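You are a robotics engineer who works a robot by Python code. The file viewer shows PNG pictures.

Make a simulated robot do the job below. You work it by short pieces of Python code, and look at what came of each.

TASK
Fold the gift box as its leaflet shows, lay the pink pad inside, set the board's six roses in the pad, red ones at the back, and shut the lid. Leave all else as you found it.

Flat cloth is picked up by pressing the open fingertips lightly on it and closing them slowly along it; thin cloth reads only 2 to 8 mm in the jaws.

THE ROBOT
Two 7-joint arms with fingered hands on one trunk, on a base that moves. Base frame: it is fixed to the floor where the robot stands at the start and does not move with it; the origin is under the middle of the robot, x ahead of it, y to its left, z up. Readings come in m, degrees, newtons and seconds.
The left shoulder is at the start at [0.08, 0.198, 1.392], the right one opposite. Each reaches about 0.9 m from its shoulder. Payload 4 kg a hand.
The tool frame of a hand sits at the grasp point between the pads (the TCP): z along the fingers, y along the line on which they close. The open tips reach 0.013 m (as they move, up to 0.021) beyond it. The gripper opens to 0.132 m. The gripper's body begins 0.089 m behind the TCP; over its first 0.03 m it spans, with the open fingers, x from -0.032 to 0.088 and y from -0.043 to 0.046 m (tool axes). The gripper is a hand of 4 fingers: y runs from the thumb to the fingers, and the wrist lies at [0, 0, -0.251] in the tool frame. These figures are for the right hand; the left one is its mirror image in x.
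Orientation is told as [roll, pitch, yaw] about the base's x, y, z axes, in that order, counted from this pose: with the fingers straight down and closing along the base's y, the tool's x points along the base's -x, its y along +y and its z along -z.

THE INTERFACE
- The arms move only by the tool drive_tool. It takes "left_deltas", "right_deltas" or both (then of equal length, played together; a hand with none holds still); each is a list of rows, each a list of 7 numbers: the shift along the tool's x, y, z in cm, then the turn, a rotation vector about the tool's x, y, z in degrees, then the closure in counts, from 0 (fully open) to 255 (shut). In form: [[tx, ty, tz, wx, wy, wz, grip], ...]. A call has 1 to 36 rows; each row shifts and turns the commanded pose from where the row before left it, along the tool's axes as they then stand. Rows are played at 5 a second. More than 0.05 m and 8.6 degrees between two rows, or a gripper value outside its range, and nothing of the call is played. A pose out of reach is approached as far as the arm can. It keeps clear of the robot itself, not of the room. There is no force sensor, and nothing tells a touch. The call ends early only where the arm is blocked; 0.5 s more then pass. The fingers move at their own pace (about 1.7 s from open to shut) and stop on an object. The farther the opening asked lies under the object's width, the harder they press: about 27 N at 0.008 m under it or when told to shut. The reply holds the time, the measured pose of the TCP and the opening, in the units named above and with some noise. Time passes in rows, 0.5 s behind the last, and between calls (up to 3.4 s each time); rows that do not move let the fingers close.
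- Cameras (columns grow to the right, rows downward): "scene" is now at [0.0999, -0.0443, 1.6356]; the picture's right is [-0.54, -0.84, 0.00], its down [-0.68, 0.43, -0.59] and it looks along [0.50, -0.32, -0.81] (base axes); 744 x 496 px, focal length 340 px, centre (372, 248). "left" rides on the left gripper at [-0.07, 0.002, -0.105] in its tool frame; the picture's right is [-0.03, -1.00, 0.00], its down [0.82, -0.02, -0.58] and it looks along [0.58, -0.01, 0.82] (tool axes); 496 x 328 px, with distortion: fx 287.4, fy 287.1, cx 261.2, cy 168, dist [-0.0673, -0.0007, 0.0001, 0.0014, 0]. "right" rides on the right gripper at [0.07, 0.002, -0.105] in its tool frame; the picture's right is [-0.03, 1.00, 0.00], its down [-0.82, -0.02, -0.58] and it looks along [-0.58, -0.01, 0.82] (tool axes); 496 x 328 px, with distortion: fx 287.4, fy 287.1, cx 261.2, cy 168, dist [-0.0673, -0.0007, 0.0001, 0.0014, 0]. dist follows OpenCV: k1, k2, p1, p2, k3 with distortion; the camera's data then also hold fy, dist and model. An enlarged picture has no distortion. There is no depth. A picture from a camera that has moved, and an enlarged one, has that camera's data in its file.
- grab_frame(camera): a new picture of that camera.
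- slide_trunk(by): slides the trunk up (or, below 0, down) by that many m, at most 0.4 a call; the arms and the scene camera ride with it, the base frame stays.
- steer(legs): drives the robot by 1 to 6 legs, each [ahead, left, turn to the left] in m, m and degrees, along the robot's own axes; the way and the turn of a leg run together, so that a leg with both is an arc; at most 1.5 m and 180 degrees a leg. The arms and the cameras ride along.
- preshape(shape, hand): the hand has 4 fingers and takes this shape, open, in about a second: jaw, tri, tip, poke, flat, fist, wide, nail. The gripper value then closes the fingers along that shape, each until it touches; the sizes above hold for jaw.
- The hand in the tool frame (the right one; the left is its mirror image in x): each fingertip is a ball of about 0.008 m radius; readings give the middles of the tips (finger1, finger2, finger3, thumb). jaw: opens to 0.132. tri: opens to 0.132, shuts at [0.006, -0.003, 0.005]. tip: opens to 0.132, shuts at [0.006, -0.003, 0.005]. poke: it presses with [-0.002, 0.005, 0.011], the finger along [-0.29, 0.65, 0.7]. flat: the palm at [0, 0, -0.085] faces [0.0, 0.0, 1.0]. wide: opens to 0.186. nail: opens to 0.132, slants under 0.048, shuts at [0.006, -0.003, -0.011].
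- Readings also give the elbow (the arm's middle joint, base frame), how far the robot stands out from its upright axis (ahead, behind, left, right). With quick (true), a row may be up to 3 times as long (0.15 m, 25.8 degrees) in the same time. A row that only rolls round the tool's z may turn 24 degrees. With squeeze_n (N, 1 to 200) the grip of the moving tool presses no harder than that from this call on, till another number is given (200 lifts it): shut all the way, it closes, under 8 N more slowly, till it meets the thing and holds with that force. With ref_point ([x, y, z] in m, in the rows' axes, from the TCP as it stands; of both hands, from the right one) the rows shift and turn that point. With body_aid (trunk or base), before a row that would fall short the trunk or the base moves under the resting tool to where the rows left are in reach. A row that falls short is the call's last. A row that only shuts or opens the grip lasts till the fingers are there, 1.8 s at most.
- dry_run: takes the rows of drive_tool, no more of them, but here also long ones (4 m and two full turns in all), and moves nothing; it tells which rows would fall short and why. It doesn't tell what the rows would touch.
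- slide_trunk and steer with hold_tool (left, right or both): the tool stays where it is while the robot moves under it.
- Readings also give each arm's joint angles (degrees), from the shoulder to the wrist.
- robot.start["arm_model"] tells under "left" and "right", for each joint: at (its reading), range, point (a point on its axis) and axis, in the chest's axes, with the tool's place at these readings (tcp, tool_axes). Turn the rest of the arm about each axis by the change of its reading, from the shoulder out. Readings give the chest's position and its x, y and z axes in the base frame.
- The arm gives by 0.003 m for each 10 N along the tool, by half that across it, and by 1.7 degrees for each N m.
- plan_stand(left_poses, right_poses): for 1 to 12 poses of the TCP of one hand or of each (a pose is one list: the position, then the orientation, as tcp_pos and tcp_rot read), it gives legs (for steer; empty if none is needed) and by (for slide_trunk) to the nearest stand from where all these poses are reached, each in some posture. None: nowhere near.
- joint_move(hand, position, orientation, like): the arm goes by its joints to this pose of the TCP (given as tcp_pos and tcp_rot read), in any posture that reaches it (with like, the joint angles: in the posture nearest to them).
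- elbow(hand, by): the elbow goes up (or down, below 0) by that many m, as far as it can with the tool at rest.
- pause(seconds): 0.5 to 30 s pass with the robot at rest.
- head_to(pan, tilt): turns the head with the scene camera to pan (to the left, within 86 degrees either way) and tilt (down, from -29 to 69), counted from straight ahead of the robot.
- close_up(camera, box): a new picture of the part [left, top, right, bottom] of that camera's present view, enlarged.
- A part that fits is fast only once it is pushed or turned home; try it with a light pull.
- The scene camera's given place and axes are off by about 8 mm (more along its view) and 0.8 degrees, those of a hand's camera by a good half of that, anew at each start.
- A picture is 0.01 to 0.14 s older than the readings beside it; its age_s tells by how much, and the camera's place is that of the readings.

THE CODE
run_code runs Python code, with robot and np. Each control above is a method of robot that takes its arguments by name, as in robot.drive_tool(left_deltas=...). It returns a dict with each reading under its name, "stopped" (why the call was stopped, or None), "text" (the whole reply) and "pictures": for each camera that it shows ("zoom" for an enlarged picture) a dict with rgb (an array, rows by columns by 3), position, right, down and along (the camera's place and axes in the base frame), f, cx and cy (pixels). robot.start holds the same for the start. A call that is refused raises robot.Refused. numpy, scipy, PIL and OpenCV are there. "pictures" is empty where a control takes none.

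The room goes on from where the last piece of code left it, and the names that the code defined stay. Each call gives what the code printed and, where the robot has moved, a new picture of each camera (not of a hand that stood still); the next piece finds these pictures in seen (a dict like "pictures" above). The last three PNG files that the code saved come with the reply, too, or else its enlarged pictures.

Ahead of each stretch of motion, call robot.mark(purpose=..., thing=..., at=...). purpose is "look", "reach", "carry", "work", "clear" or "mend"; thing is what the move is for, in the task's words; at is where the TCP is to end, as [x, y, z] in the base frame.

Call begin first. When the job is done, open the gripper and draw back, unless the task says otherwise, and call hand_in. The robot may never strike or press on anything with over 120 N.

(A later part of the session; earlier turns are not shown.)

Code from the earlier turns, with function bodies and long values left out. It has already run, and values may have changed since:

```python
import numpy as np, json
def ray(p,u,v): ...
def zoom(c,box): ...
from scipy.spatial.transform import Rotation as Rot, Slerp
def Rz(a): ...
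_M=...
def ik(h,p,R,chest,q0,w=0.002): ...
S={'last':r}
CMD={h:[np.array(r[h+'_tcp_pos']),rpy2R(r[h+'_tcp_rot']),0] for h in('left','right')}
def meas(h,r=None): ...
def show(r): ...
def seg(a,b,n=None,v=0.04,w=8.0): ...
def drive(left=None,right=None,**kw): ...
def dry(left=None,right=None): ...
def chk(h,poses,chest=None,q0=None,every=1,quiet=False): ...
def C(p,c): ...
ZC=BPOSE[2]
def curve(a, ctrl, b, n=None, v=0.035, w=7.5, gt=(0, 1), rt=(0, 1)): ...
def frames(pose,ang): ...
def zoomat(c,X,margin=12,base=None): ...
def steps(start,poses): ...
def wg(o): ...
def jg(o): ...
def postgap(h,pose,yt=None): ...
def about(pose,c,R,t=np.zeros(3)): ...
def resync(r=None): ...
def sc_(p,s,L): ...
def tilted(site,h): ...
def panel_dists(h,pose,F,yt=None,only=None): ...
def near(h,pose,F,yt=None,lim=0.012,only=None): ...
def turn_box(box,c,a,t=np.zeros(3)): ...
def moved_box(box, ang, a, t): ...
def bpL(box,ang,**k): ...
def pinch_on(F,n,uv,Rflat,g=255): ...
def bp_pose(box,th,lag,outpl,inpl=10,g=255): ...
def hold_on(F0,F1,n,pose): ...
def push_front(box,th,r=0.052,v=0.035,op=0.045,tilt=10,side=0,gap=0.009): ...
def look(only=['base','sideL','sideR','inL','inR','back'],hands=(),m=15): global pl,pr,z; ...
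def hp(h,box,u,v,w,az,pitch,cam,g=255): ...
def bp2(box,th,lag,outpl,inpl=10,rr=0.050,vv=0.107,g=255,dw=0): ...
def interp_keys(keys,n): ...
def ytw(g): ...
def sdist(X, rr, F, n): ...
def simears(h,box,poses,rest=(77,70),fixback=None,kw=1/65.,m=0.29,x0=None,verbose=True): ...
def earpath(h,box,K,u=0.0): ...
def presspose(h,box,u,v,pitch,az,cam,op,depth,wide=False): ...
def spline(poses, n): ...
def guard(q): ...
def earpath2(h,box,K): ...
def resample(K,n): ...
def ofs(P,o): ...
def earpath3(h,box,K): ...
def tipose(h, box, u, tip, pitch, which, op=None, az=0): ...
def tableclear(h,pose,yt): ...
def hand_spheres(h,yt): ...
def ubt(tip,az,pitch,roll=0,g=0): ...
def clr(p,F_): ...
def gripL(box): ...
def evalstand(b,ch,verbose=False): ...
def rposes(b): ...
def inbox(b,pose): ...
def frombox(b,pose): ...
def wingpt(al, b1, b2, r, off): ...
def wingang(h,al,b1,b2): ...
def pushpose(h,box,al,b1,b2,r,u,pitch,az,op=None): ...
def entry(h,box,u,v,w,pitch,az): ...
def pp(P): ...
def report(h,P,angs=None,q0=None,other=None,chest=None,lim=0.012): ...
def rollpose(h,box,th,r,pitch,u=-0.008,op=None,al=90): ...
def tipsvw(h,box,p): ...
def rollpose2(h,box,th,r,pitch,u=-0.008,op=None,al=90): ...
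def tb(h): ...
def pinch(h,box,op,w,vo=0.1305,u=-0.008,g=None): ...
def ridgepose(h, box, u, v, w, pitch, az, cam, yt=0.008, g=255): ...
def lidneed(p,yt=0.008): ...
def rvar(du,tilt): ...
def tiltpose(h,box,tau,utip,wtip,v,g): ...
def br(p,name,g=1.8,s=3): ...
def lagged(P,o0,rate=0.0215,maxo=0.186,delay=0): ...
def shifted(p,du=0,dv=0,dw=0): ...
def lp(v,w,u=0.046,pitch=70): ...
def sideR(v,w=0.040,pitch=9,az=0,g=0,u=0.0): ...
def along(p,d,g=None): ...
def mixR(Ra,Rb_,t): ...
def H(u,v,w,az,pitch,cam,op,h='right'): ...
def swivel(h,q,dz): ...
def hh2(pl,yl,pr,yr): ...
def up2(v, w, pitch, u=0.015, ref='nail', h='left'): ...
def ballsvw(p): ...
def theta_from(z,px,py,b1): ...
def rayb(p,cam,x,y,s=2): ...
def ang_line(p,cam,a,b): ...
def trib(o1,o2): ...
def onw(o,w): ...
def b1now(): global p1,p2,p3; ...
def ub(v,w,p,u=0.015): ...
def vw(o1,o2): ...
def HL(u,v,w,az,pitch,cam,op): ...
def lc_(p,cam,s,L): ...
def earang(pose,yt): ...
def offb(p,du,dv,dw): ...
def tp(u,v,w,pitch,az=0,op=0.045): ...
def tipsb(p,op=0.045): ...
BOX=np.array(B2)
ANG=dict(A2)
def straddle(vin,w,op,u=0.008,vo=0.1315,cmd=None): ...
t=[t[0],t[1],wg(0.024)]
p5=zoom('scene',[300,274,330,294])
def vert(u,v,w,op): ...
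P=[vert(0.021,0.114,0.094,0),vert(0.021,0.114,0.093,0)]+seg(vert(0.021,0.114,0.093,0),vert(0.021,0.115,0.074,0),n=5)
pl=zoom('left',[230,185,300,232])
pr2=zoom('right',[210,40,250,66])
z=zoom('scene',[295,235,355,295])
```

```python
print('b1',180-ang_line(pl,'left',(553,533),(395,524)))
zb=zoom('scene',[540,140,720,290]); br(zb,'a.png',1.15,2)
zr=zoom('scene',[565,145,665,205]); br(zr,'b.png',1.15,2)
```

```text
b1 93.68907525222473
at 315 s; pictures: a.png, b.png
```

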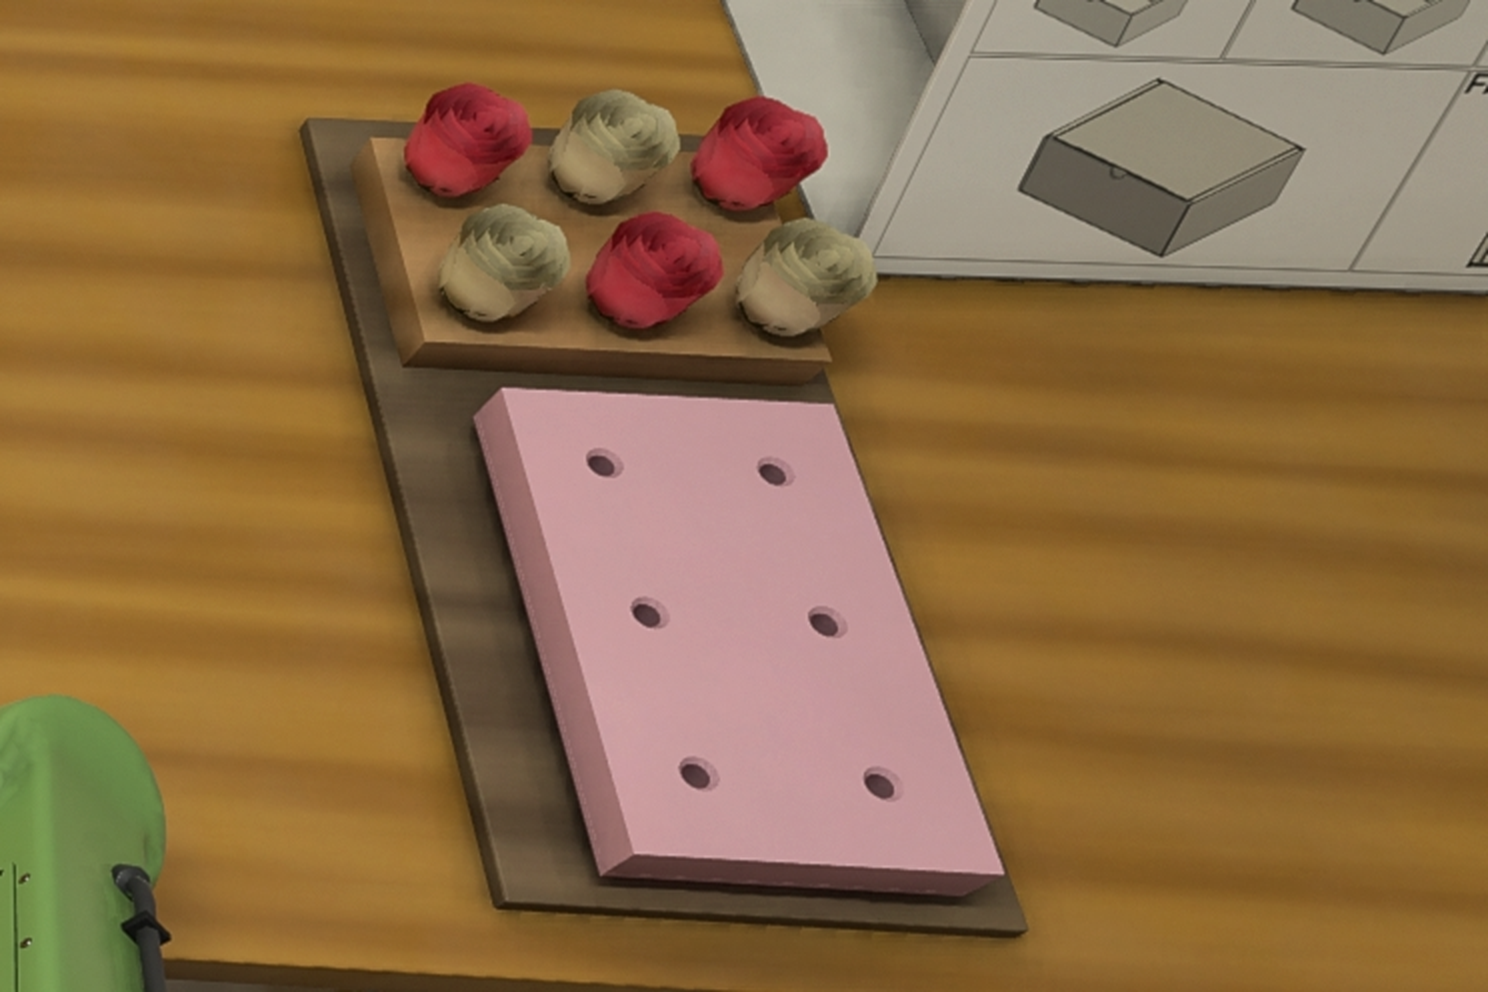

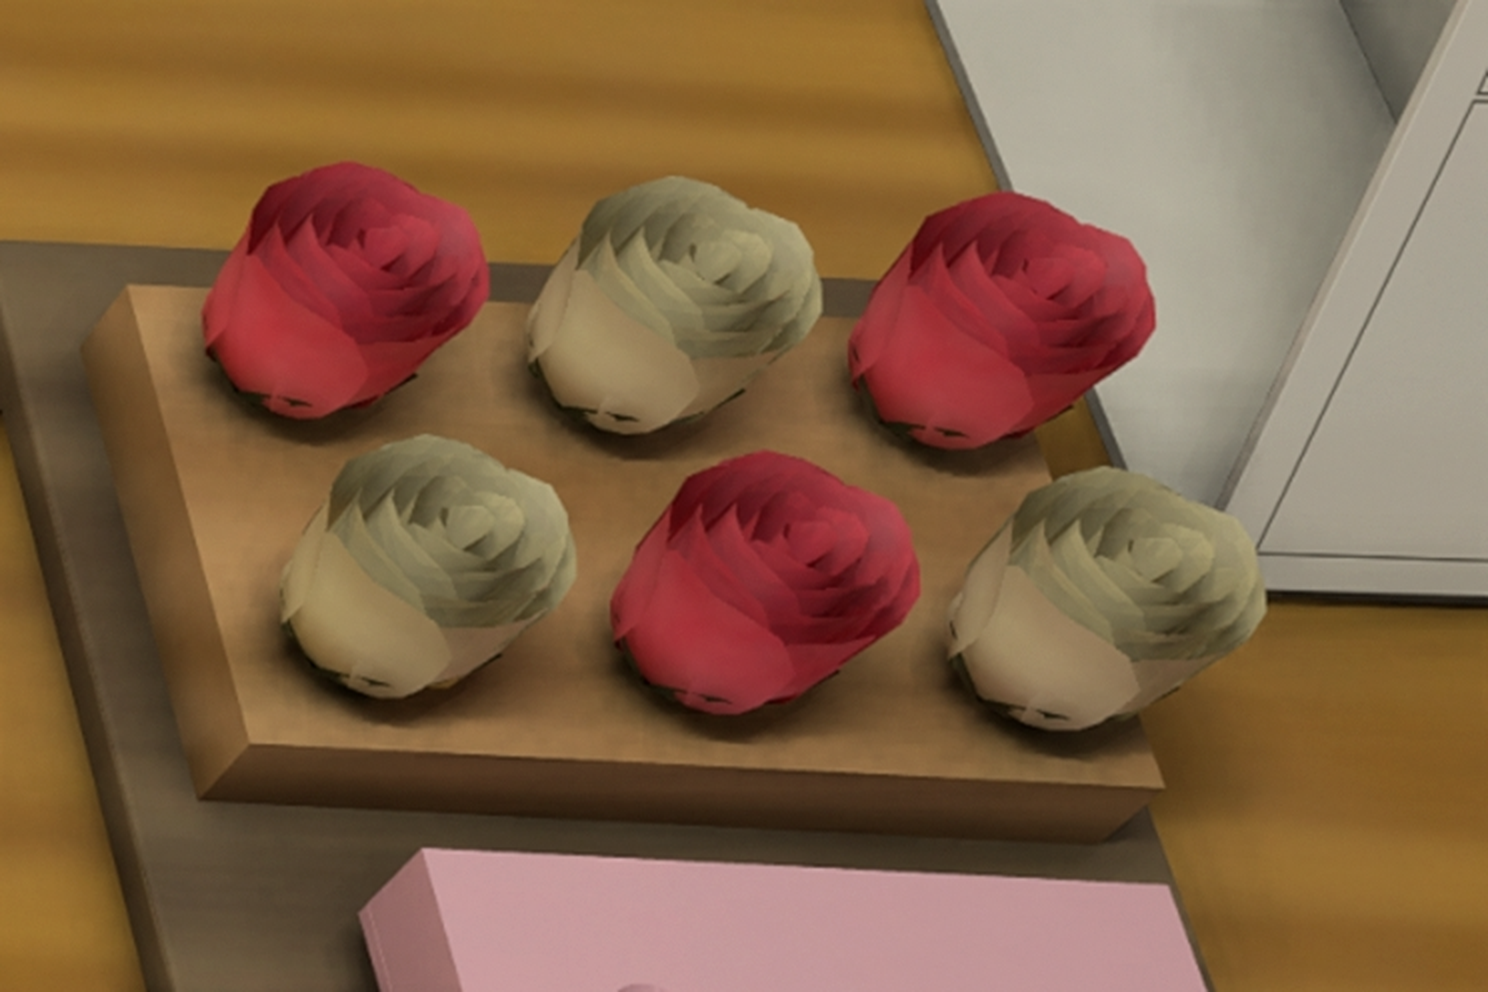

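```python
P=[vert(0.021,0.1145,0.084,0),vert(0.021,0.115,0.096,0),vert(0.020,0.117,0.099,0.030),vert(0.019,0.118,0.097,0.032),vert(0.018,0.1185,0.088,0.032),vert(0.017,0.1185,0.066,0.032),vert(0.016,0.1185,0.052,0.030),vert(0.016,0.1185,0.050,0.018),vert(0.016,0.1185,0.050,0.001)]
steps(CMD['left'],P)
robot.mark(purpose='reach',thing='gift box',at=list(P[-1][0]))
r=drive(left=P,squeeze_n=15)
print(tb('left'),tb('right'))
pr2=zoom('right',[190,10,320,96]); br(pr2,'b.png',1.6,2)
# plan the right hand's way off and up
def TV(x,y,z,yaw,op,h='right',tilt=0):
    # hand down, camera toward the robot at yaw 0; tilt leans the wrist toward the camera side
    R=hp(h,np.array([0,0,0,yaw,0,0.]),0,0,0,90,90-tilt,180,0)[1]
    return [np.array([x,y,z],float),R,op]
c=CMD['right']
kr=[c,[c[0],c[1],0],offb([c[0],c[1],0],0,-0.030,0.003),H(0.0,0.185,0.060,3,18,10,0.186),H(-0.01,0.215,0.105,5,50,52,0.186),TV(0.545,0.622,0.915,0,0)]
PRt=[kr[1]]+spline(kr[1:],18); steps(c,PRt)
report('right',PRt,lim=0.015)
d=dry(right=PRt)
```

```text
max step cm 2.2 deg 0.0
t 318.2 stopped: None base [0.1339, 0.8006, 0.2] chest z 1.2973
  left [0.5896 0.9428 0.8109] [0.1, 0.1, 175.4] open 0.0066 | err mm [-3.4 -0.8 -1. ] deg 0.4 q [-9.0, -11.4, 41.0, 78.5, 52.6, -138.0, -33.6]
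  right [0.5608 0.7229 0.803 ] [-0.6, 80.9, -92.8] open 0.1648 | err mm [ 0.4 -0.4  1.1] deg 0.2 q [21.6, -7.3, 43.2, 26.8, 118.6, -128.1, 15.1]
[[-0.0056  0.1098  0.0436]
 [ 0.0309  0.1097  0.043 ]
 [ 0.031   0.1295  0.0445]
 [-0.0055  0.1293  0.0437]] [[ 0.0857 -0.1023  0.0606]
 [ 0.0843 -0.1057  0.0231]
 [-0.0844 -0.1132  0.023 ]
 [-0.0841 -0.1068  0.0593]]
max step cm 3.8 deg 7.3
0 [0.56  0.723 0.802] [  21   -6   42   26  119 -128   14] e0.0 g0.04 reach0.583 tab0.013 {'front': 13, 'back': 11, 'earBR': 12, 'earFR': 14, 'sideR': 10, 'wingR': 13} 
1 [0.558 0.686 0.806] [  27   -5   44   25  119 -134   17] e0.0 g0.04 reach0.582 tab0.019 {} 
2 [0.556 0.653 0.816] [  31  -11   50   30  117 -137   17] e0.0 g0.10 reach0.559 tab0.039 {} 
3 [0.554 0.639 0.825] [  33  -16   54   36  115 -138   16] e0.0 g0.15 reach0.537 tab0.057 {} 
4 [0.552 0.632 0.832] [  33  -18   57   40  113 -140   14] e0.0 g0.17 reach0.521 tab0.073 {} 
5 [0.549 0.626 0.839] [  32  -20   60   44  111 -142   13] e0.0 g0.19 reach0.504 tab0.080 {'wingR': 7} 
6 [0.547 0.621 0.845] [  32  -23   62   49  109 -143   10] e0.0 g0.20 reach0.486 tab0.084 {'wingR': 1} 
7 [0.545 0.617 0.851] [  31  -25   63   54  106 -144    8] e0.0 g0.22 reach0.467 tab0.082 {'wingR': 4} 
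8 [0.543 0.615 0.857] [  30  -28   64   60  103 -144    4] e0.0 g0.23 reach0.447 tab0.079 {'wingR': 8} 
9 [0.543 0.613 0.863] [  28  -30   64   66   99 -143    1] e0.0 g0.24 reach0.427 tab0.077 {'wingR': 2} 
10 [0.542 0.613 0.869] [  26  -31   64   70   96 -144   -1] e0.0 g0.23 reach0.411 tab0.077 {'wingR': 2} 
11 [0.542 0.613 0.875] [  23  -31   66   71   95 -147   -2] e0.0 g0.20 reach0.404 tab0.080 {'wingR': 8} 
12 [0.542 0.613 0.881] [  20  -31   68   71   93 -151   -2] e0.0 g0.17 reach0.396 tab0.086 {} 
13 [0.543 0.614 0.887] [  16  -31   69   72   92 -154   -3] e0.0 g0.15 reach0.389 tab0.094 {} 
14 [0.543 0.614 0.893] [  13  -31   71   73   90 -158   -3] e0.0 g0.12 reach0.382 tab0.104 {} 
15 [0.543 0.615 0.898] [   9  -32   72   74   87 -161   -4] e0.0 g0.08 reach0.375 tab0.116 {} 
16 [0.544 0.617 0.904] [   6  -32   73   75   84 -163   -6] e0.0 g0.05 reach0.368 tab0.130 {} 
17 [0.544 0.619 0.91 ] [   2  -33   74   76   79 -163  -10] e0.0 g0.01 reach0.362 tab0.144 {} 
18 [0.545 0.622 0.915] [  -3  -34   75   76   73 -163  -14] e0.0 g-0.02 reach0.357 tab0.158 {} 
every row is in reach
right fingertips at the last pose, as now bent (base frame): [[0.527, 0.707, 0.92], [0.563, 0.705, 0.918], [0.563, 0.536, 0.919], [0.527, 0.536, 0.919]]
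at 318 s; pictures: scene, left, b.png
```

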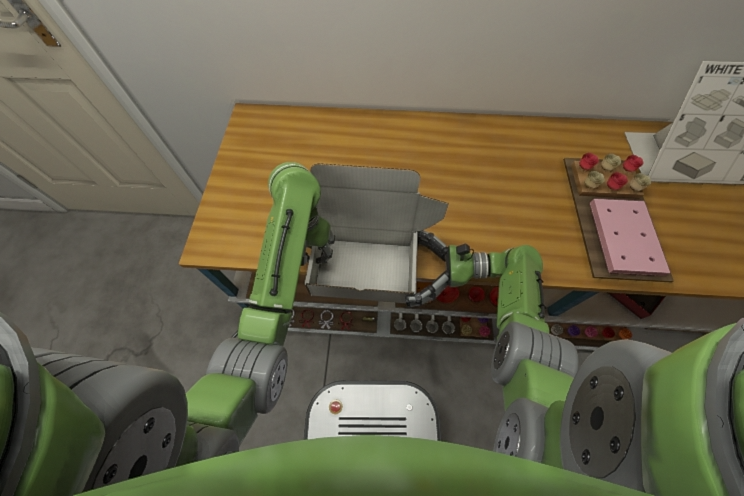

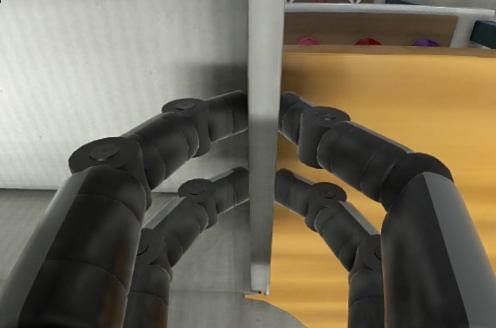

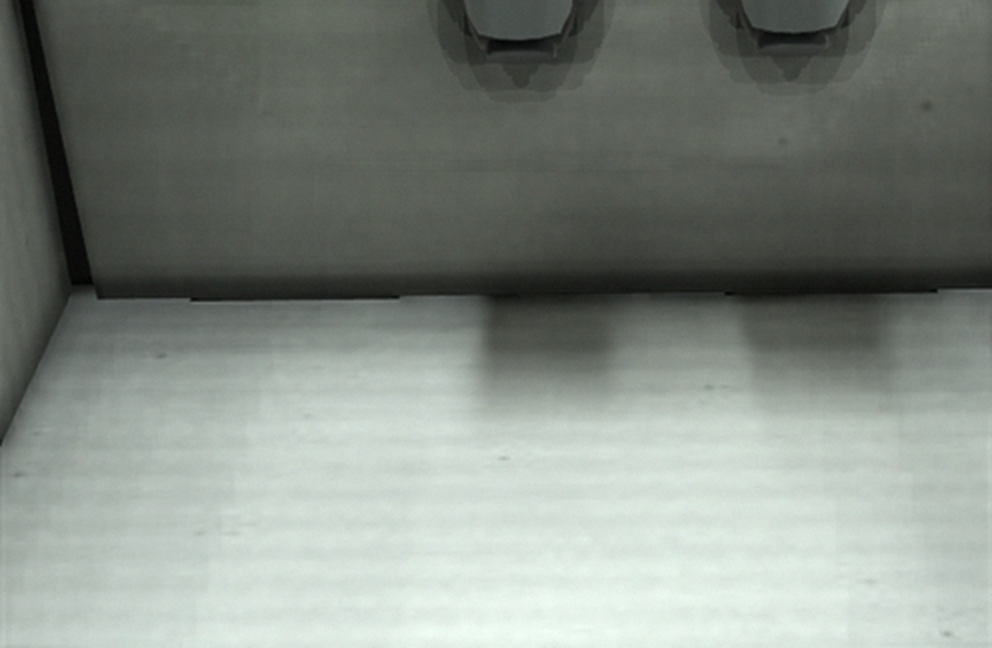

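```python
p=robot.grab_frame(camera='scene')['pictures']['scene']
from PIL import Image
Image.fromarray(p['rgb']).resize((1488,992),Image.LANCZOS).save('/tmp/s0.png')
print(S['last']['text'][:3000])
```

```text
time: 318.2
left_tcp_pos: [0.5896, 0.9428, 0.8109]
left_tcp_rot: [0.1, 0.1, 175.4]
left_opening: 0.0066
left_shape: wide
left_fingertips: [[-0.0182, 0.0077, 0.0054], [0.0183, 0.0076, 0.0061], [0.0183, -0.0122, 0.0045], [-0.0182, -0.0118, 0.0053]]
left_joint angles: [-9.0, -11.4, 41.0, 78.5, 52.6, -138.0, -33.6]
left_elbow: [0.2924, 0.9885, 1.0047]
right_tcp_pos: [0.5608, 0.7229, 0.803]
right_tcp_rot: [-0.6, 80.9, -92.8]
right_opening: 0.1648
right_shape: wide
right_fingertips: [[0.0192, 0.0854, -0.0044], [-0.0184, 0.084, -0.0018], [-0.019, -0.0849, -0.0032], [0.0179, -0.0844, -0.0026]]
right_joint angles: [21.6, -7.3, 43.2, 26.8, 118.6, -128.1, 15.1]
right_elbow: [0.3142, 0.5665, 1.0159]
left joints allow a turn about the tool's z of: [150.0, -220.0]
trunk travel left (down, up): [-0.703, 0.137]
robot x, y, heading: [0.1339, 0.8006, 0.2]
stands out: [0.524, 0.275, 0.275, 0.387]
chest position: [0.1341, 0.7998, 1.2973]
chest axes: [[1.0, 0.0086, -0.0018], [-0.0086, 1.0, 0.0003], [0.0018, -0.0003, 1.0]]
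head pan, tilt: [0.0, 61.9]
at 318 s; pictures: s0.png
```

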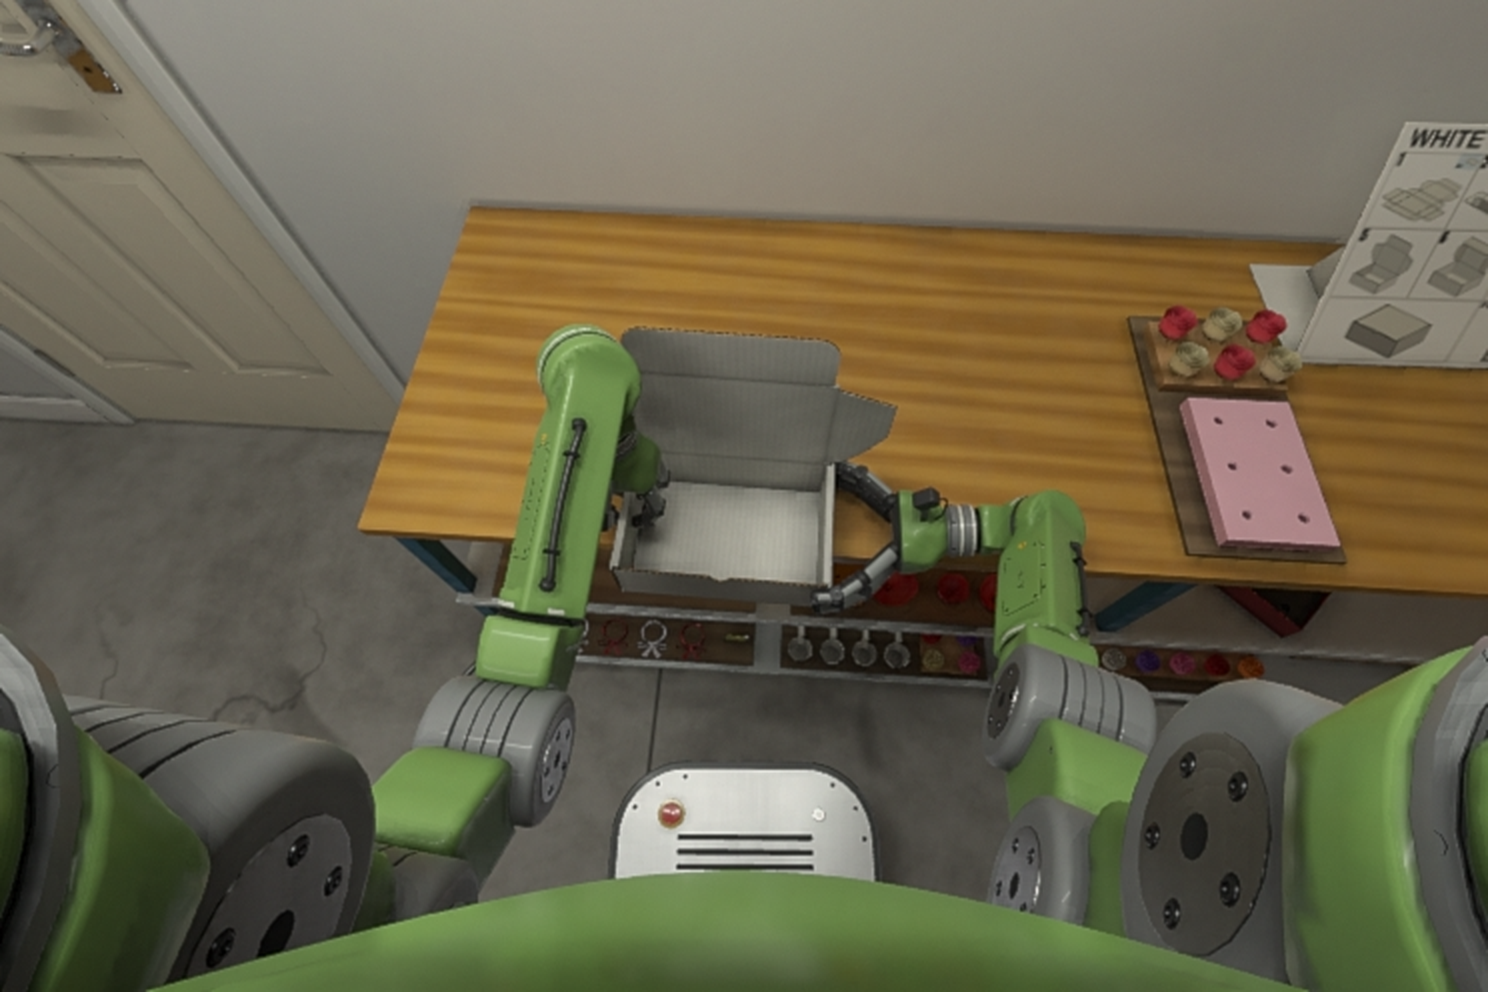

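```python
print(CMD['right'], CMD['left'])
print(tb('right'),tb('left'))
print(len(PRt))
ANG.update({'topL':89,'inL':91})
for i,p in enumerate(PRt): print(i,np.round(inbox(np.array(BOX),p)[0],3),round(p[2]))
```

```text
[array([0.5604, 0.7233, 0.8019]), array([[ 0.0055,  0.9994,  0.0346],
       [ 0.1563, -0.035 ,  0.9871],
       [ 0.9877, -0.    , -0.1564]]), 34.274193548387096] [array([0.593 , 0.9436, 0.8119]), array([[ 0.9972, -0.0742, -0.    ],
       [-0.0742, -0.9972, -0.    ],
       [-0.    ,  0.    , -1.    ]]), 253.6290322580645]
[[ 0.0857 -0.1023  0.0606]
 [ 0.0843 -0.1057  0.0231]
 [-0.0844 -0.1132  0.023 ]
 [-0.0841 -0.1068  0.0593]] [[-0.0056  0.1098  0.0436]
 [ 0.0309  0.1097  0.043 ]
 [ 0.031   0.1295  0.0445]
 [-0.0055  0.1293  0.0437]]
19
0 [-0.    -0.104  0.04 ] 0
1 [-0.    -0.141  0.044] 0
2 [ 0.    -0.174  0.054] 0
3 [-0.    -0.188  0.063] 0
4 [-0.002 -0.196  0.07 ] 0
5 [-0.004 -0.202  0.077] 0
6 [-0.006 -0.207  0.083] 0
7 [-0.008 -0.211  0.089] 0
8 [-0.009 -0.213  0.095] 0
9 [-0.01  -0.215  0.101] 0
10 [-0.01  -0.215  0.107] 0
11 [-0.01  -0.215  0.113] 0
12 [-0.01  -0.215  0.119] 0
13 [-0.01  -0.214  0.125] 0
14 [-0.01  -0.214  0.131] 0
15 [-0.009 -0.213  0.136] 0
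16 [-0.009 -0.211  0.142] 0
17 [-0.009 -0.209  0.148] 0
18 [-0.008 -0.206  0.153] 0
at 318 s; pictures: none, as the robot has not moved
```

```python
print({h:_M[h]['rng'].tolist() for h in _M})
def chest_at(x,y,hd,z=1.297): return (np.array([x,y,z]),Rz(hd-0.7))
def wingpose(h,box,ang,uf,vf,beta,g=255,camtop=True):
    s=1 if h=='left' else -1; n='wingL' if h=='left' else 'wingR'
    F=frames(box,ang); R,t=F[n]; b=np.radians(beta)
    zz=-np.array([np.cos(b),s*np.sin(b),0]); c=np.array([np.sin(b),-s*np.cos(b),0])*(1 if camtop else -1)
    x=-s*c; Rl=np.stack([x,np.cross(zz,x),zz],1)
    return [R@np.array([uf,s*vf,-0.001])+t,R@Rl,g]
B2=np.array([0.745,0.45,ZC,-3,0,0]); ch=chest_at(0.185,0.43,-3)
for beta in(15,30,45):
  for camtop in (True,):
    for h in('left','right'):
        q=np.array(S['last'][h+'_joint angles']); print('beta',beta,h,camtop)
        best=None
        for trial in range(12):
            q0=np.array([np.random.uniform(-30,30),-30,40,np.random.uniform(0,80),np.random.uniform(-150,150),np.random.choice([-120,120]),np.random.uniform(-150,150)])
            out=[];q=q0
            for wa,la in[(0,0),(30,0),(60,8),(95,20),(95,35),(95,52)]:
                A=dict(ANG,wingL=wa,wingR=wa,lid=la); p=wingpose(h,B2,A,0.255,0.145,beta,255,camtop)
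                qn,e,er=ik(h,p[0],p[1],ch,q); out.append((qn,e,er,np.abs(qn-q).max())); q=qn
            sc=max(o[1] for o in out)*1000+max(o[3] for o in out[1:])*0.05
            if best is None or sc<best[0]: best=(sc,out)
        for o in best[1]: print('   ',np.round(o[0]).astype(int),'e%.1f %.1f g%.2f'%(o[1]*1000,o[2],guard(o[0])))
```

```text
{'left': [[-107.0, 107.0], [-66.0, 124.0], [-26.0, 95.0], [2.0, 147.0], [-164.0, 164.0], [-164.0, 164.0], [-172.0, 172.0]], 'right': [[-107.0, 107.0], [-66.0, 124.0], [-26.0, 95.0], [2.0, 147.0], [-164.0, 164.0], [-164.0, 164.0], [-172.0, 172.0]]}
beta 15 left True
    [   7   30   51   19   61 -128   43] e0.0 0.0 g-0.06
    [   6   12   67   25   56 -123   70] e0.0 0.0 g-0.02
    [   2  -14   78   46   44 -110   95] e0.0 0.0 g0.01
    [ -7 -33  77  66  21 -91 130] e0.0 0.0 g-0.07
    [ -9 -45  66  81   7 -64 125] e0.0 0.0 g-0.11
    [-11 -46  49  87 -21 -31 134] e0.0 0.0 g-0.14
beta 15 right True
    [  -4   33   36   37   65 -134   58] e0.0 0.0 g0.04
    [  -6   18   48   46   60 -130   87] e0.0 0.0 g0.03
    [ -12   -1   54   65   44 -119  112] e0.0 0.0 g-0.00
    [ -23  -14   51   79   19 -103  147] e0.0 0.0 g-0.09
    [-28 -25  43  91  -2 -78 146] e0.0 0.0 g-0.20
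    [-34 -28  30  94 -34 -52 161] e0.0 0.0 g-0.26
beta 30 left True
    [  13   34   42   21   77 -130   40] e0.0 0.0 g-0.12
    [  13    6   61   40   70 -120   66] e0.0 0.0 g-0.02
    [  7 -20  65  70  48 -99  86] e0.0 0.0 g0.04
    [ -9 -34  56  88   9 -73 127] e0.0 0.0 g-0.09
    [-12 -40  44  94 -12 -43 130] e0.0 0.0 g-0.13
    [-13 -16 -11 114 -65 -20 171] e1.5 0.5 g-0.06
beta 30 right True
    [   2   34   30   40   79 -131   54] e0.0 0.0 g-0.02
    [   0   12   42   61   68 -122   80] e0.0 0.0 g0.00
    [  -9   -8   43   85   42 -103  102] e0.0 0.0 g-0.02
    [-27 -16  36  95   1 -85 145] e0.0 0.0 g-0.12
    [-32 -23  26  99 -24 -60 154] e0.0 0.0 g-0.20
    [-32  -9 -12 113 -54 -40 171] e13.9 4.4 g-0.08
beta 45 left True
    [  18   45   11   41   97 -138   46] e0.0 0.0 g-0.22
    [  19   16   23   74   87 -123   68] e0.0 0.0 g-0.09
    [ 12  -7  22 103  57 -91  78] e0.0 0.0 g0.03
    [-12 -18  12 114  -5 -55 128] e0.0 0.0 g-0.06
    [-14 -20   1 112 -46 -26 153] e0.0 0.0 g-0.08
    [ -7 -16 -12 115 -73  -9 171] e32.8 11.2 g-0.03
beta 45 right True
    [   7   34   28   34   90 -126   45] e0.0 0.0 g-0.07
    [   5    5   42   65   75 -109   67] e0.0 0.0 g-0.01
    [ -6 -17  40  91  41 -79  86] e0.0 0.0 g-0.03
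    [-31 -19  27  99 -21 -63 151] e0.0 0.0 g-0.17
    [-34  -6 -12 114 -52 -47 171] e3.5 1.1 g-0.06
    [-28 -10 -12 114 -64 -30 171] e42.4 14.1 g-0.08
at 318 s; pictures: none, as the robot has not moved
```

```python
BOX=np.array(BOX); Rb_=Rz(BOX[3])
base0=np.array(S['last']['robot x, y, heading']); base1=np.array([0.185,0.43,-3.0])
def rel_to_now(pose,b1=base1,b0=base0):
    R=Rz(b0[2]-b1[2]); return [np.r_[b0[:2],0]+R@(pose[0]-np.r_[b1[:2],0]),R@pose[1],pose[2]]
B2=np.array([0.745,0.445,ZC,-3,0,0])
Lt=rel_to_now(frombox(B2,inbox(BOX,CMD['left']))); Lt[0][2]+=0.001
Rt=rel_to_now(TV(0.565,0.172,0.875,-3.4,wg(0.165),'right',15))
print(Lt[0],Rt[0])
r0=CMD['right']
k1=offb([r0[0],r0[1],wg(0.182)],0,0,0)
k2=H(0,-(-0.150),0.046,0,12,0,0.182); k2=[k2[0],k2[1],k2[2]]
print(inbox(BOX,k2)[0])
k3=[frombox(BOX,(np.array([-0.004,-0.20,0.07]),np.eye(3),0))[0],mixR(k2[1],Rt[1],0.25),wg(0.178)]
PR=[k1]+spline([k1,k2,k3,Rt],None)
n=len(PR); print(n)
PL=[CMD['left']]*3+curve(CMD['left'],[],Lt,n=10); PL+= [PL[-1]]*(n-len(PL))
steps(CMD['right'],PR); steps(CMD['left'],PL)
o=chk('right',PR,quiet=True); ol=chk('left',PL,quiet=True)
Lb=inbox(BOX,CMD['left'])
for i,(a,b) in enumerate(zip(PR,PL)):
    yaw=BOX[3]+np.degrees(Rot.from_matrix(b[1]@CMD['left'][1].T).as_rotvec()[2]); c=b[0]-Rz(yaw)@Lb[0]
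    F=frames(np.r_[c,yaw,0,0],ANG)
    print(i,np.round(a[0],3),np.round(o[i][0]).astype(int),'e%.1f g%.2f'%(o[i][1]*1000,guard(o[i][0])),tableclear('right',a,ytw(a[2])),{k:v[0] for k,v in near('right',a,F,ytw(a[2]),0.02).items()},'L e%.1f'%(ol[i][1]*1000))
print(np.round(ol[-1][0]))
d=dry(PL,PR)
```

```text
[0.7078 0.9654 0.8129] [0.5277 0.5642 0.875 ]
[ 0.    -0.15   0.046]
21
max step cm 3.9 deg 6.6
max step cm 1.4 deg 0.4
0 [0.56  0.723 0.802] [  21   -6   42   26  119 -128   14] e0.0 g0.04 0.013 {'front': 11, 'back': 9, 'lid': 15, 'earBR': 10, 'earFR': 12, 'sideR': 8, 'topR': 14, 'inR': 15, 'wingR': 12} L e0.0
1 [0.558 0.685 0.806] [  27   -8   46   26  118 -133   18] e0.0 g0.06 0.022 {} L e0.0
2 [0.556 0.666 0.811] [  29   -8   48   27  117 -137   19] e0.0 g0.07 0.033 {} L e0.0
3 [0.554 0.653 0.817] [  30   -8   51   28  116 -141   19] e0.0 g0.07 0.045 {'wingR': 18} L e0.0
4 [0.552 0.642 0.822] [  29   -9   54   30  115 -145   18] e0.0 g0.08 0.058 {'wingR': 16} L e0.0
5 [0.551 0.634 0.827] [  29  -10   56   32  114 -148   18] e0.0 g0.09 0.069 {} L e0.0
6 [0.549 0.627 0.832] [  28  -12   59   34  112 -150   17] e0.0 g0.10 0.072 {} L e0.0
7 [0.548 0.621 0.836] [  27  -13   61   37  111 -153   15] e0.0 g0.11 0.074 {} L e0.0
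8 [0.546 0.614 0.84 ] [  27  -15   63   41  109 -155   14] e0.0 g0.12 0.072 {} L e0.0
9 [0.545 0.607 0.844] [  26  -17   64   44  107 -157   12] e0.0 g0.13 0.07 {} L e0.0
10 [0.543 0.601 0.847] [  25  -19   65   49  105 -158    9] e0.0 g0.14 0.067 {} L e0.0
11 [0.541 0.595 0.851] [  24  -21   65   54  103 -160    7] e0.0 g0.14 0.066 {} L e0.0
12 [0.54  0.589 0.854] [  22  -23   65   60  100 -161    4] e0.0 g0.15 0.067 {} L e0.0
13 [0.538 0.584 0.858] [  21  -24   63   66   97 -161    1] e0.0 g0.15 0.069 {} L e0.0
14 [0.537 0.579 0.861] [  20  -25   60   74   94 -161   -3] e0.0 g0.14 0.072 {} L e0.0
15 [0.535 0.575 0.864] [  18  -26   57   81   90 -160   -7] e0.0 g0.14 0.078 {} L e0.0
16 [0.534 0.571 0.867] [  17  -26   52   89   85 -159  -13] e0.0 g0.13 0.084 {} L e0.0
17 [0.532 0.568 0.869] [  15  -25   46   98   79 -156  -19] e0.0 g0.11 0.091 {} L e0.0
18 [0.531 0.566 0.871] [  14  -25   40  106   72 -152  -27] e0.0 g0.10 0.099 {} L e0.0
19 [0.529 0.565 0.873] [  12  -24   34  113   64 -146  -35] e0.0 g0.08 0.107 {} L e0.0
20 [0.528 0.564 0.875] [  10  -25   29  119   56 -139  -44] e0.0 g0.07 0.112 {} L e0.0
[  -4.   17.   27.   57.   44. -126.  -41.]
every row is in reach
left fingertips at the last pose, as now bent (base frame): [[0.688, 0.956, 0.808], [0.724, 0.957, 0.808], [0.724, 0.977, 0.809], [0.688, 0.976, 0.808]]
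right fingertips at the last pose, as now bent (base frame): [[0.51, 0.649, 0.875], [0.545, 0.647, 0.882], [0.544, 0.478, 0.883], [0.509, 0.478, 0.874]]
at 318 s; pictures: scene
```

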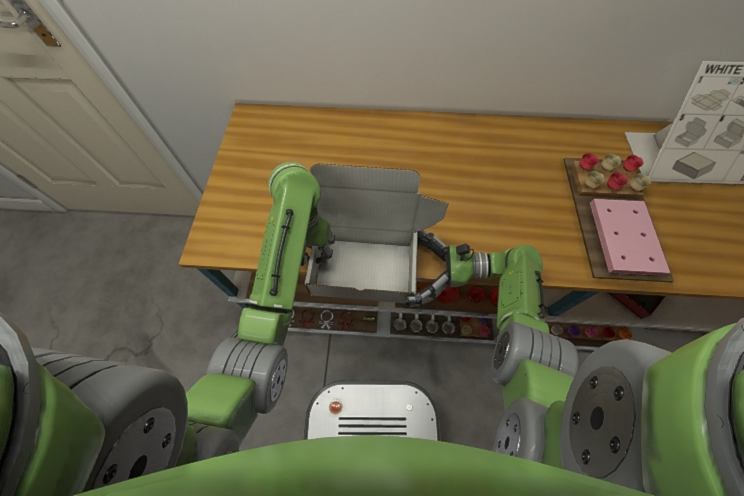

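```python
robot.mark(purpose='carry',thing='gift box',at=[float(x) for x in Lt[0]])
r=drive(PL,PR)
p_,R_=meas('left'); yaw=BOX[3]+np.degrees(Rot.from_matrix(Lt[1]@frombox(BOX,Lb)[1].T).as_rotvec()[2])
BOX=np.r_[Lt[0]-Rz(yaw)@Lb[0],yaw,0,0]; BOX[2]=ZC; Rb_=Rz(BOX[3]); print(BOX)
look(only=['base','sideL','sideR','back','lid','tuck'],hands=('left','right'))
```

```text
t 324.0 stopped: None base [0.1339, 0.8006, 0.2] chest z 1.2979
  left [0.7052 0.9633 0.812 ] [0.2, 0.0, -179.7] open 0.0067 | err mm [-2.6 -2.1 -0.9] deg 0.2 q [-4.5, 17.2, 25.5, 59.2, 45.5, -127.3, -40.4]
  right [0.528  0.5637 0.874 ] [0.1, -15.0, -0.4] open 0.1642 | err mm [ 0.3 -0.5 -1. ] deg 0.2 q [9.8, -38.9, 50.3, 106.3, 48.6, -128.7, -51.9]
[0.6922 0.8468 0.7619 0.2    0.     0.    ]
at 324 s; pictures: scene, right, left, a.png, b.png, c.png
```

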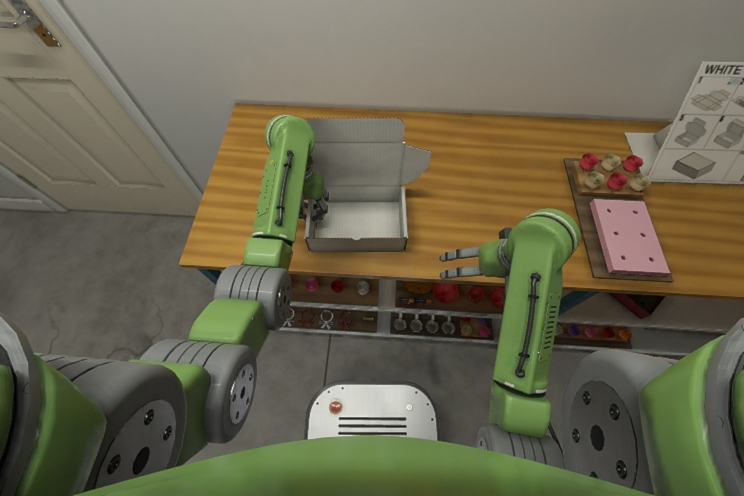

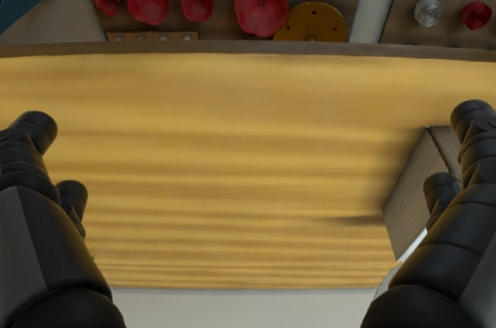

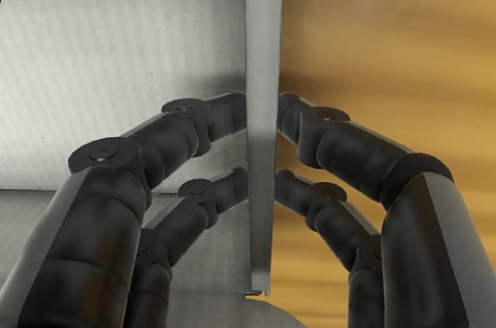

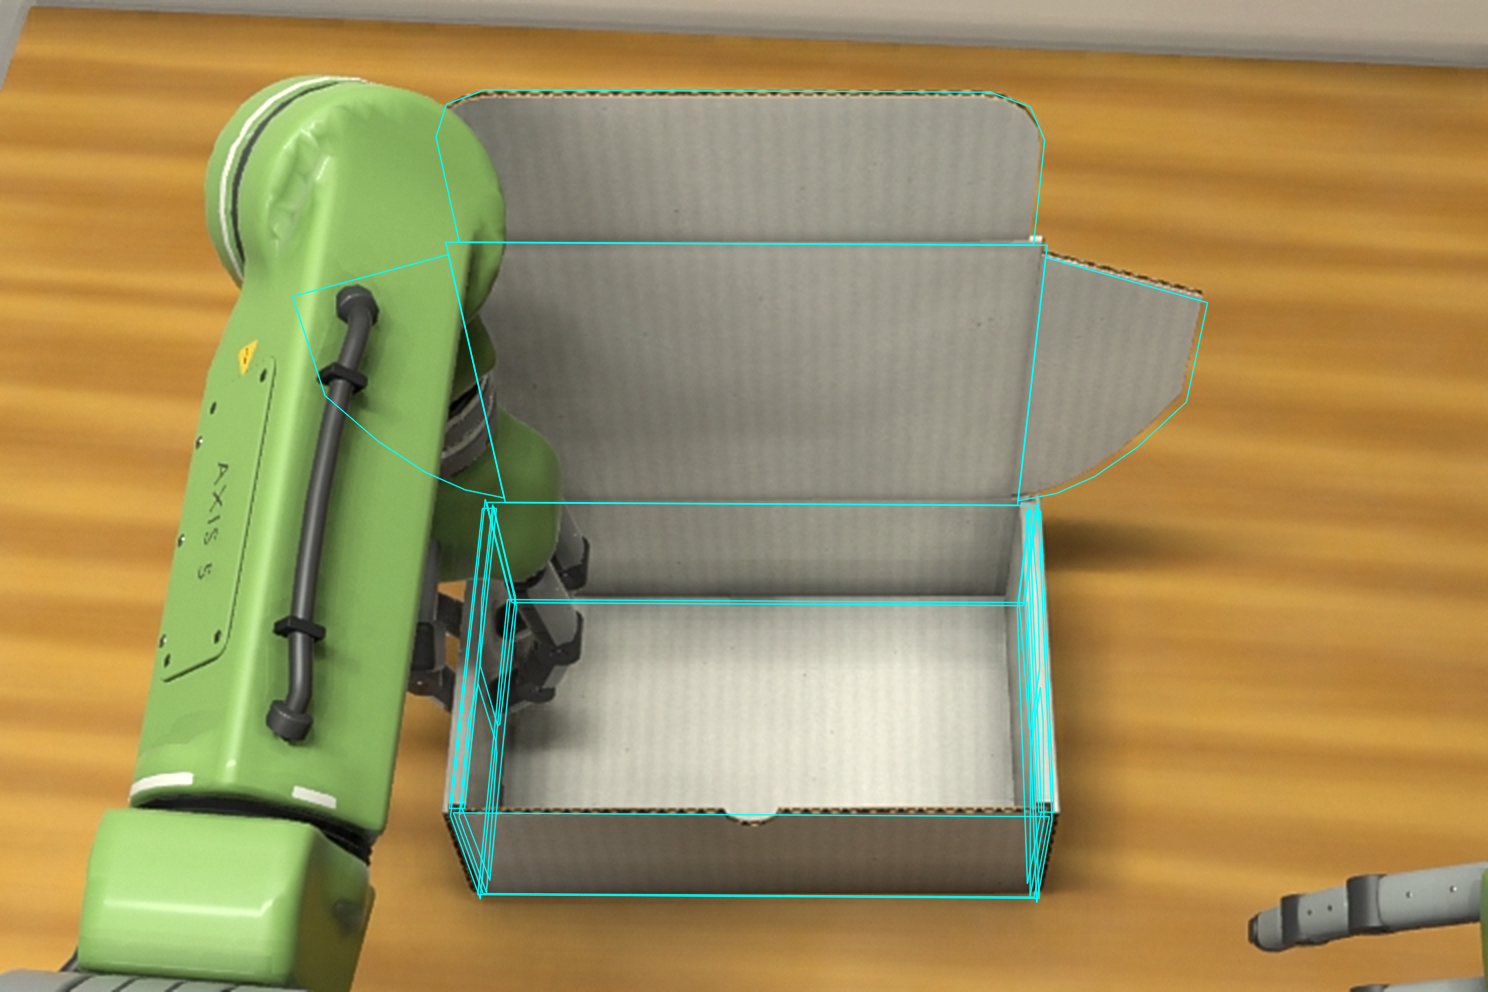

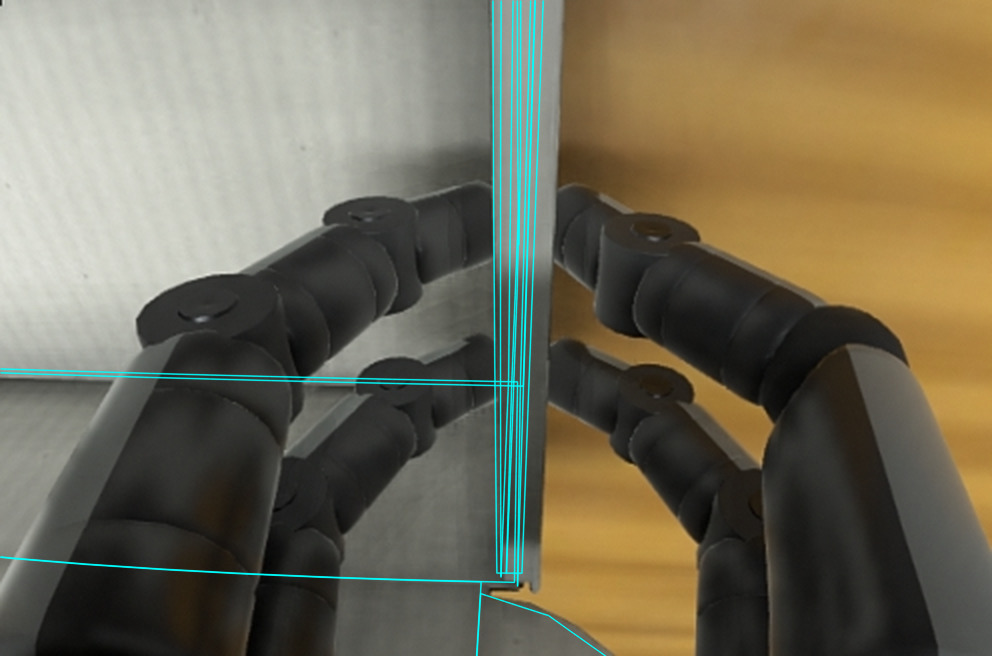

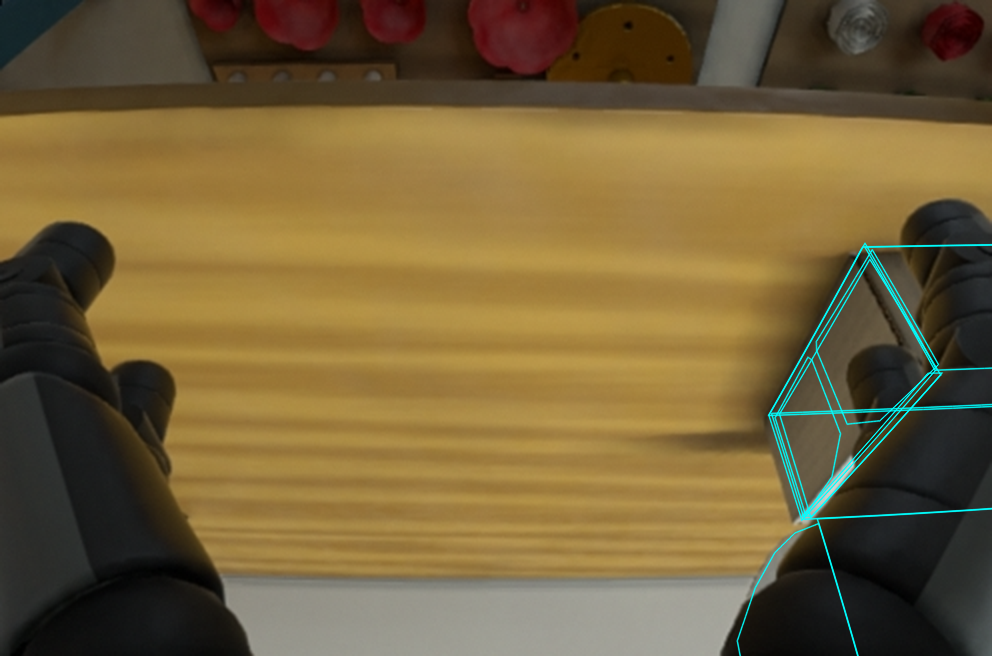

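```python
X=[frombox(BOX,(np.array([u,v,w]),np.eye(3),0))[0] for u in(-0.078,0.078) for v in(-0.125,-0.07) for w in(0,0.075)]
z1=zoomat('scene',X,4); br(z1,'a.png',1.3,2)
```

```text
at 324 s; pictures: a.png
```

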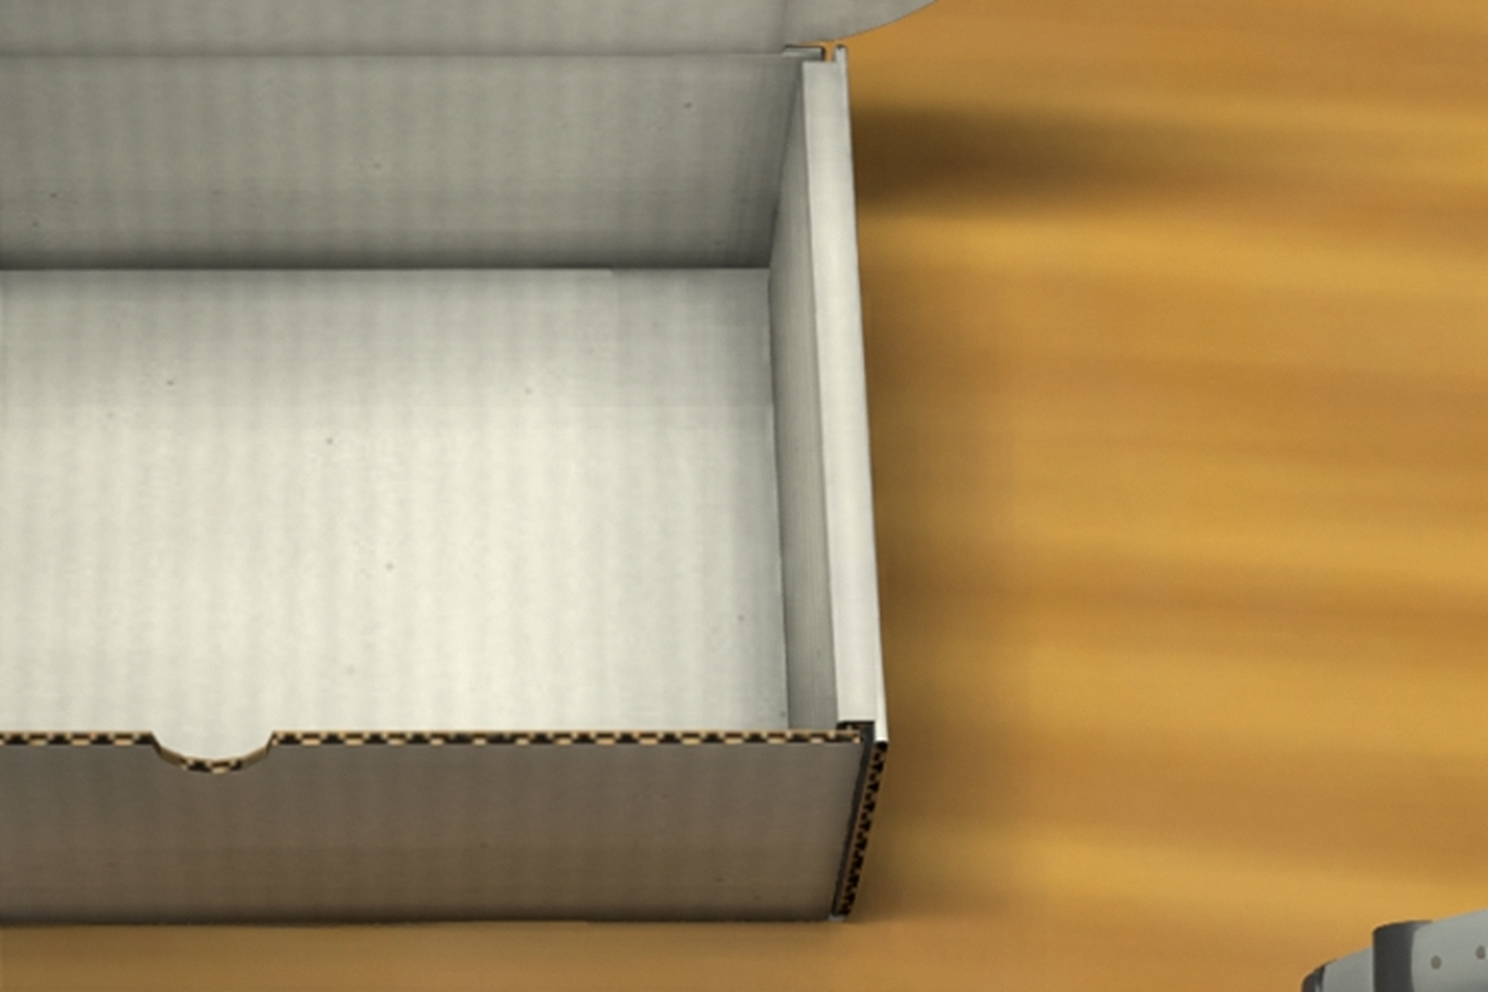

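```python
def onplane(p,cam,s,px,zz):
    o,d=ray(C(p,cam),px[0]/s,px[1]/s); return o+d*(zz-o[2])/d[2]
def tobox(X,B=None):
    B=BOX if B is None else B; return Rz(B[3]).T@(X-np.array(B[:3]))
for n,px,w in[('foot b',(769,270),0),('foot f',(789,728),0),('corner',(845,918),-0.002),('top in b',(803,62),0.0735),('top in f',(838,722),0.0735),('out b',(846,46),0.073),('out f',(888,742),0.073),('notch l',(152,733),0.073),('notch r',(273,733),0.073),('floor back',(300,268),0)]:
    print(n,np.round(tobox(onplane(z1,'scene',2,px,ZC+w)),4))
for n,px,w in[('L foot f',(499,800),0),('L foot',(504,740),0),('L out f',(443,812),0.073),('L corner',(476,893),-0.002),('R corner',(1040,897),-0.002)]:
    print(n,np.round(tobox(onplane(z,'scene',2,px,ZC+w)),4))
```

```text
foot b [ 0.079  -0.1098  0.    ]
foot f [-0.031  -0.1107  0.    ]
corner [-0.0723 -0.1205 -0.002 ]
top in b [ 0.0772 -0.1113  0.0735]
top in f [-0.0702 -0.113   0.0735]
out b [ 0.0815 -0.1199  0.073 ]
out f [-0.074  -0.1219  0.073 ]
notch l [-0.0731  0.0109  0.073 ]
notch r [-0.073 -0.011  0.073]
floor back [ 0.0788 -0.011   0.    ]
L foot f [-0.0297  0.1149  0.    ]
L foot [0.0008 0.1153 0.    ]
L out f [-0.0756  0.122   0.073 ]
L corner [-0.0742  0.1213 -0.002 ]
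R corner [-0.0744 -0.1206 -0.002 ]
at 324 s; pictures: none, as the robot has not moved
```

```python
BOX[:3]+=Rb_@np.array([0.003,0,0])
Lb=inbox(BOX,[*meas('left'),0]); Lcmd_b=inbox(BOX,CMD['left'])
b0=np.array(S['last']['robot x, y, heading'])
robot.mark(purpose='carry',thing='gift box',at=[0.763,0.563,0.812])
r=robot.steer(legs=[[0.056,-0.369,-3.2]])
b1=np.array(r['robot x, y, heading'])
for h in('left','right'): CMD[h]=rel_to_now(CMD[h],b0,b1)
show(r)
c=rel_to_now([BOX[:3].copy(),Rz(BOX[3]),0],b0,b1); BOX=np.r_[c[0],BOX[3]+b1[2]-b0[2],0,0]; Rb_=Rz(BOX[3]); print(BOX)
look(only=['base','sideL','sideR','back','lid','tuck'])
```

```text
t 327.4 stopped: None base [0.1807, 0.4275, -2.9] chest z 1.2926
  left [0.7634 0.559  0.8121] [0.1, 0.2, 177.0] open 0.0065 | err mm [ 0.8 -2.  -0.8] deg 0.2 q [-4.7, 15.9, 28.8, 57.3, 45.3, -127.3, -40.3]
  right [0.5622 0.1708 0.8769] [0.0, -14.9, -3.7] open 0.1642 | err mm [1.1 0.6 1.9] deg 0.4 q [9.8, -36.2, 46.9, 109.0, 51.1, -132.4, -49.3]
[ 0.7437  0.4433  0.7619 -2.9     0.      0.    ]
at 327 s; pictures: scene, right, left, a.png
```

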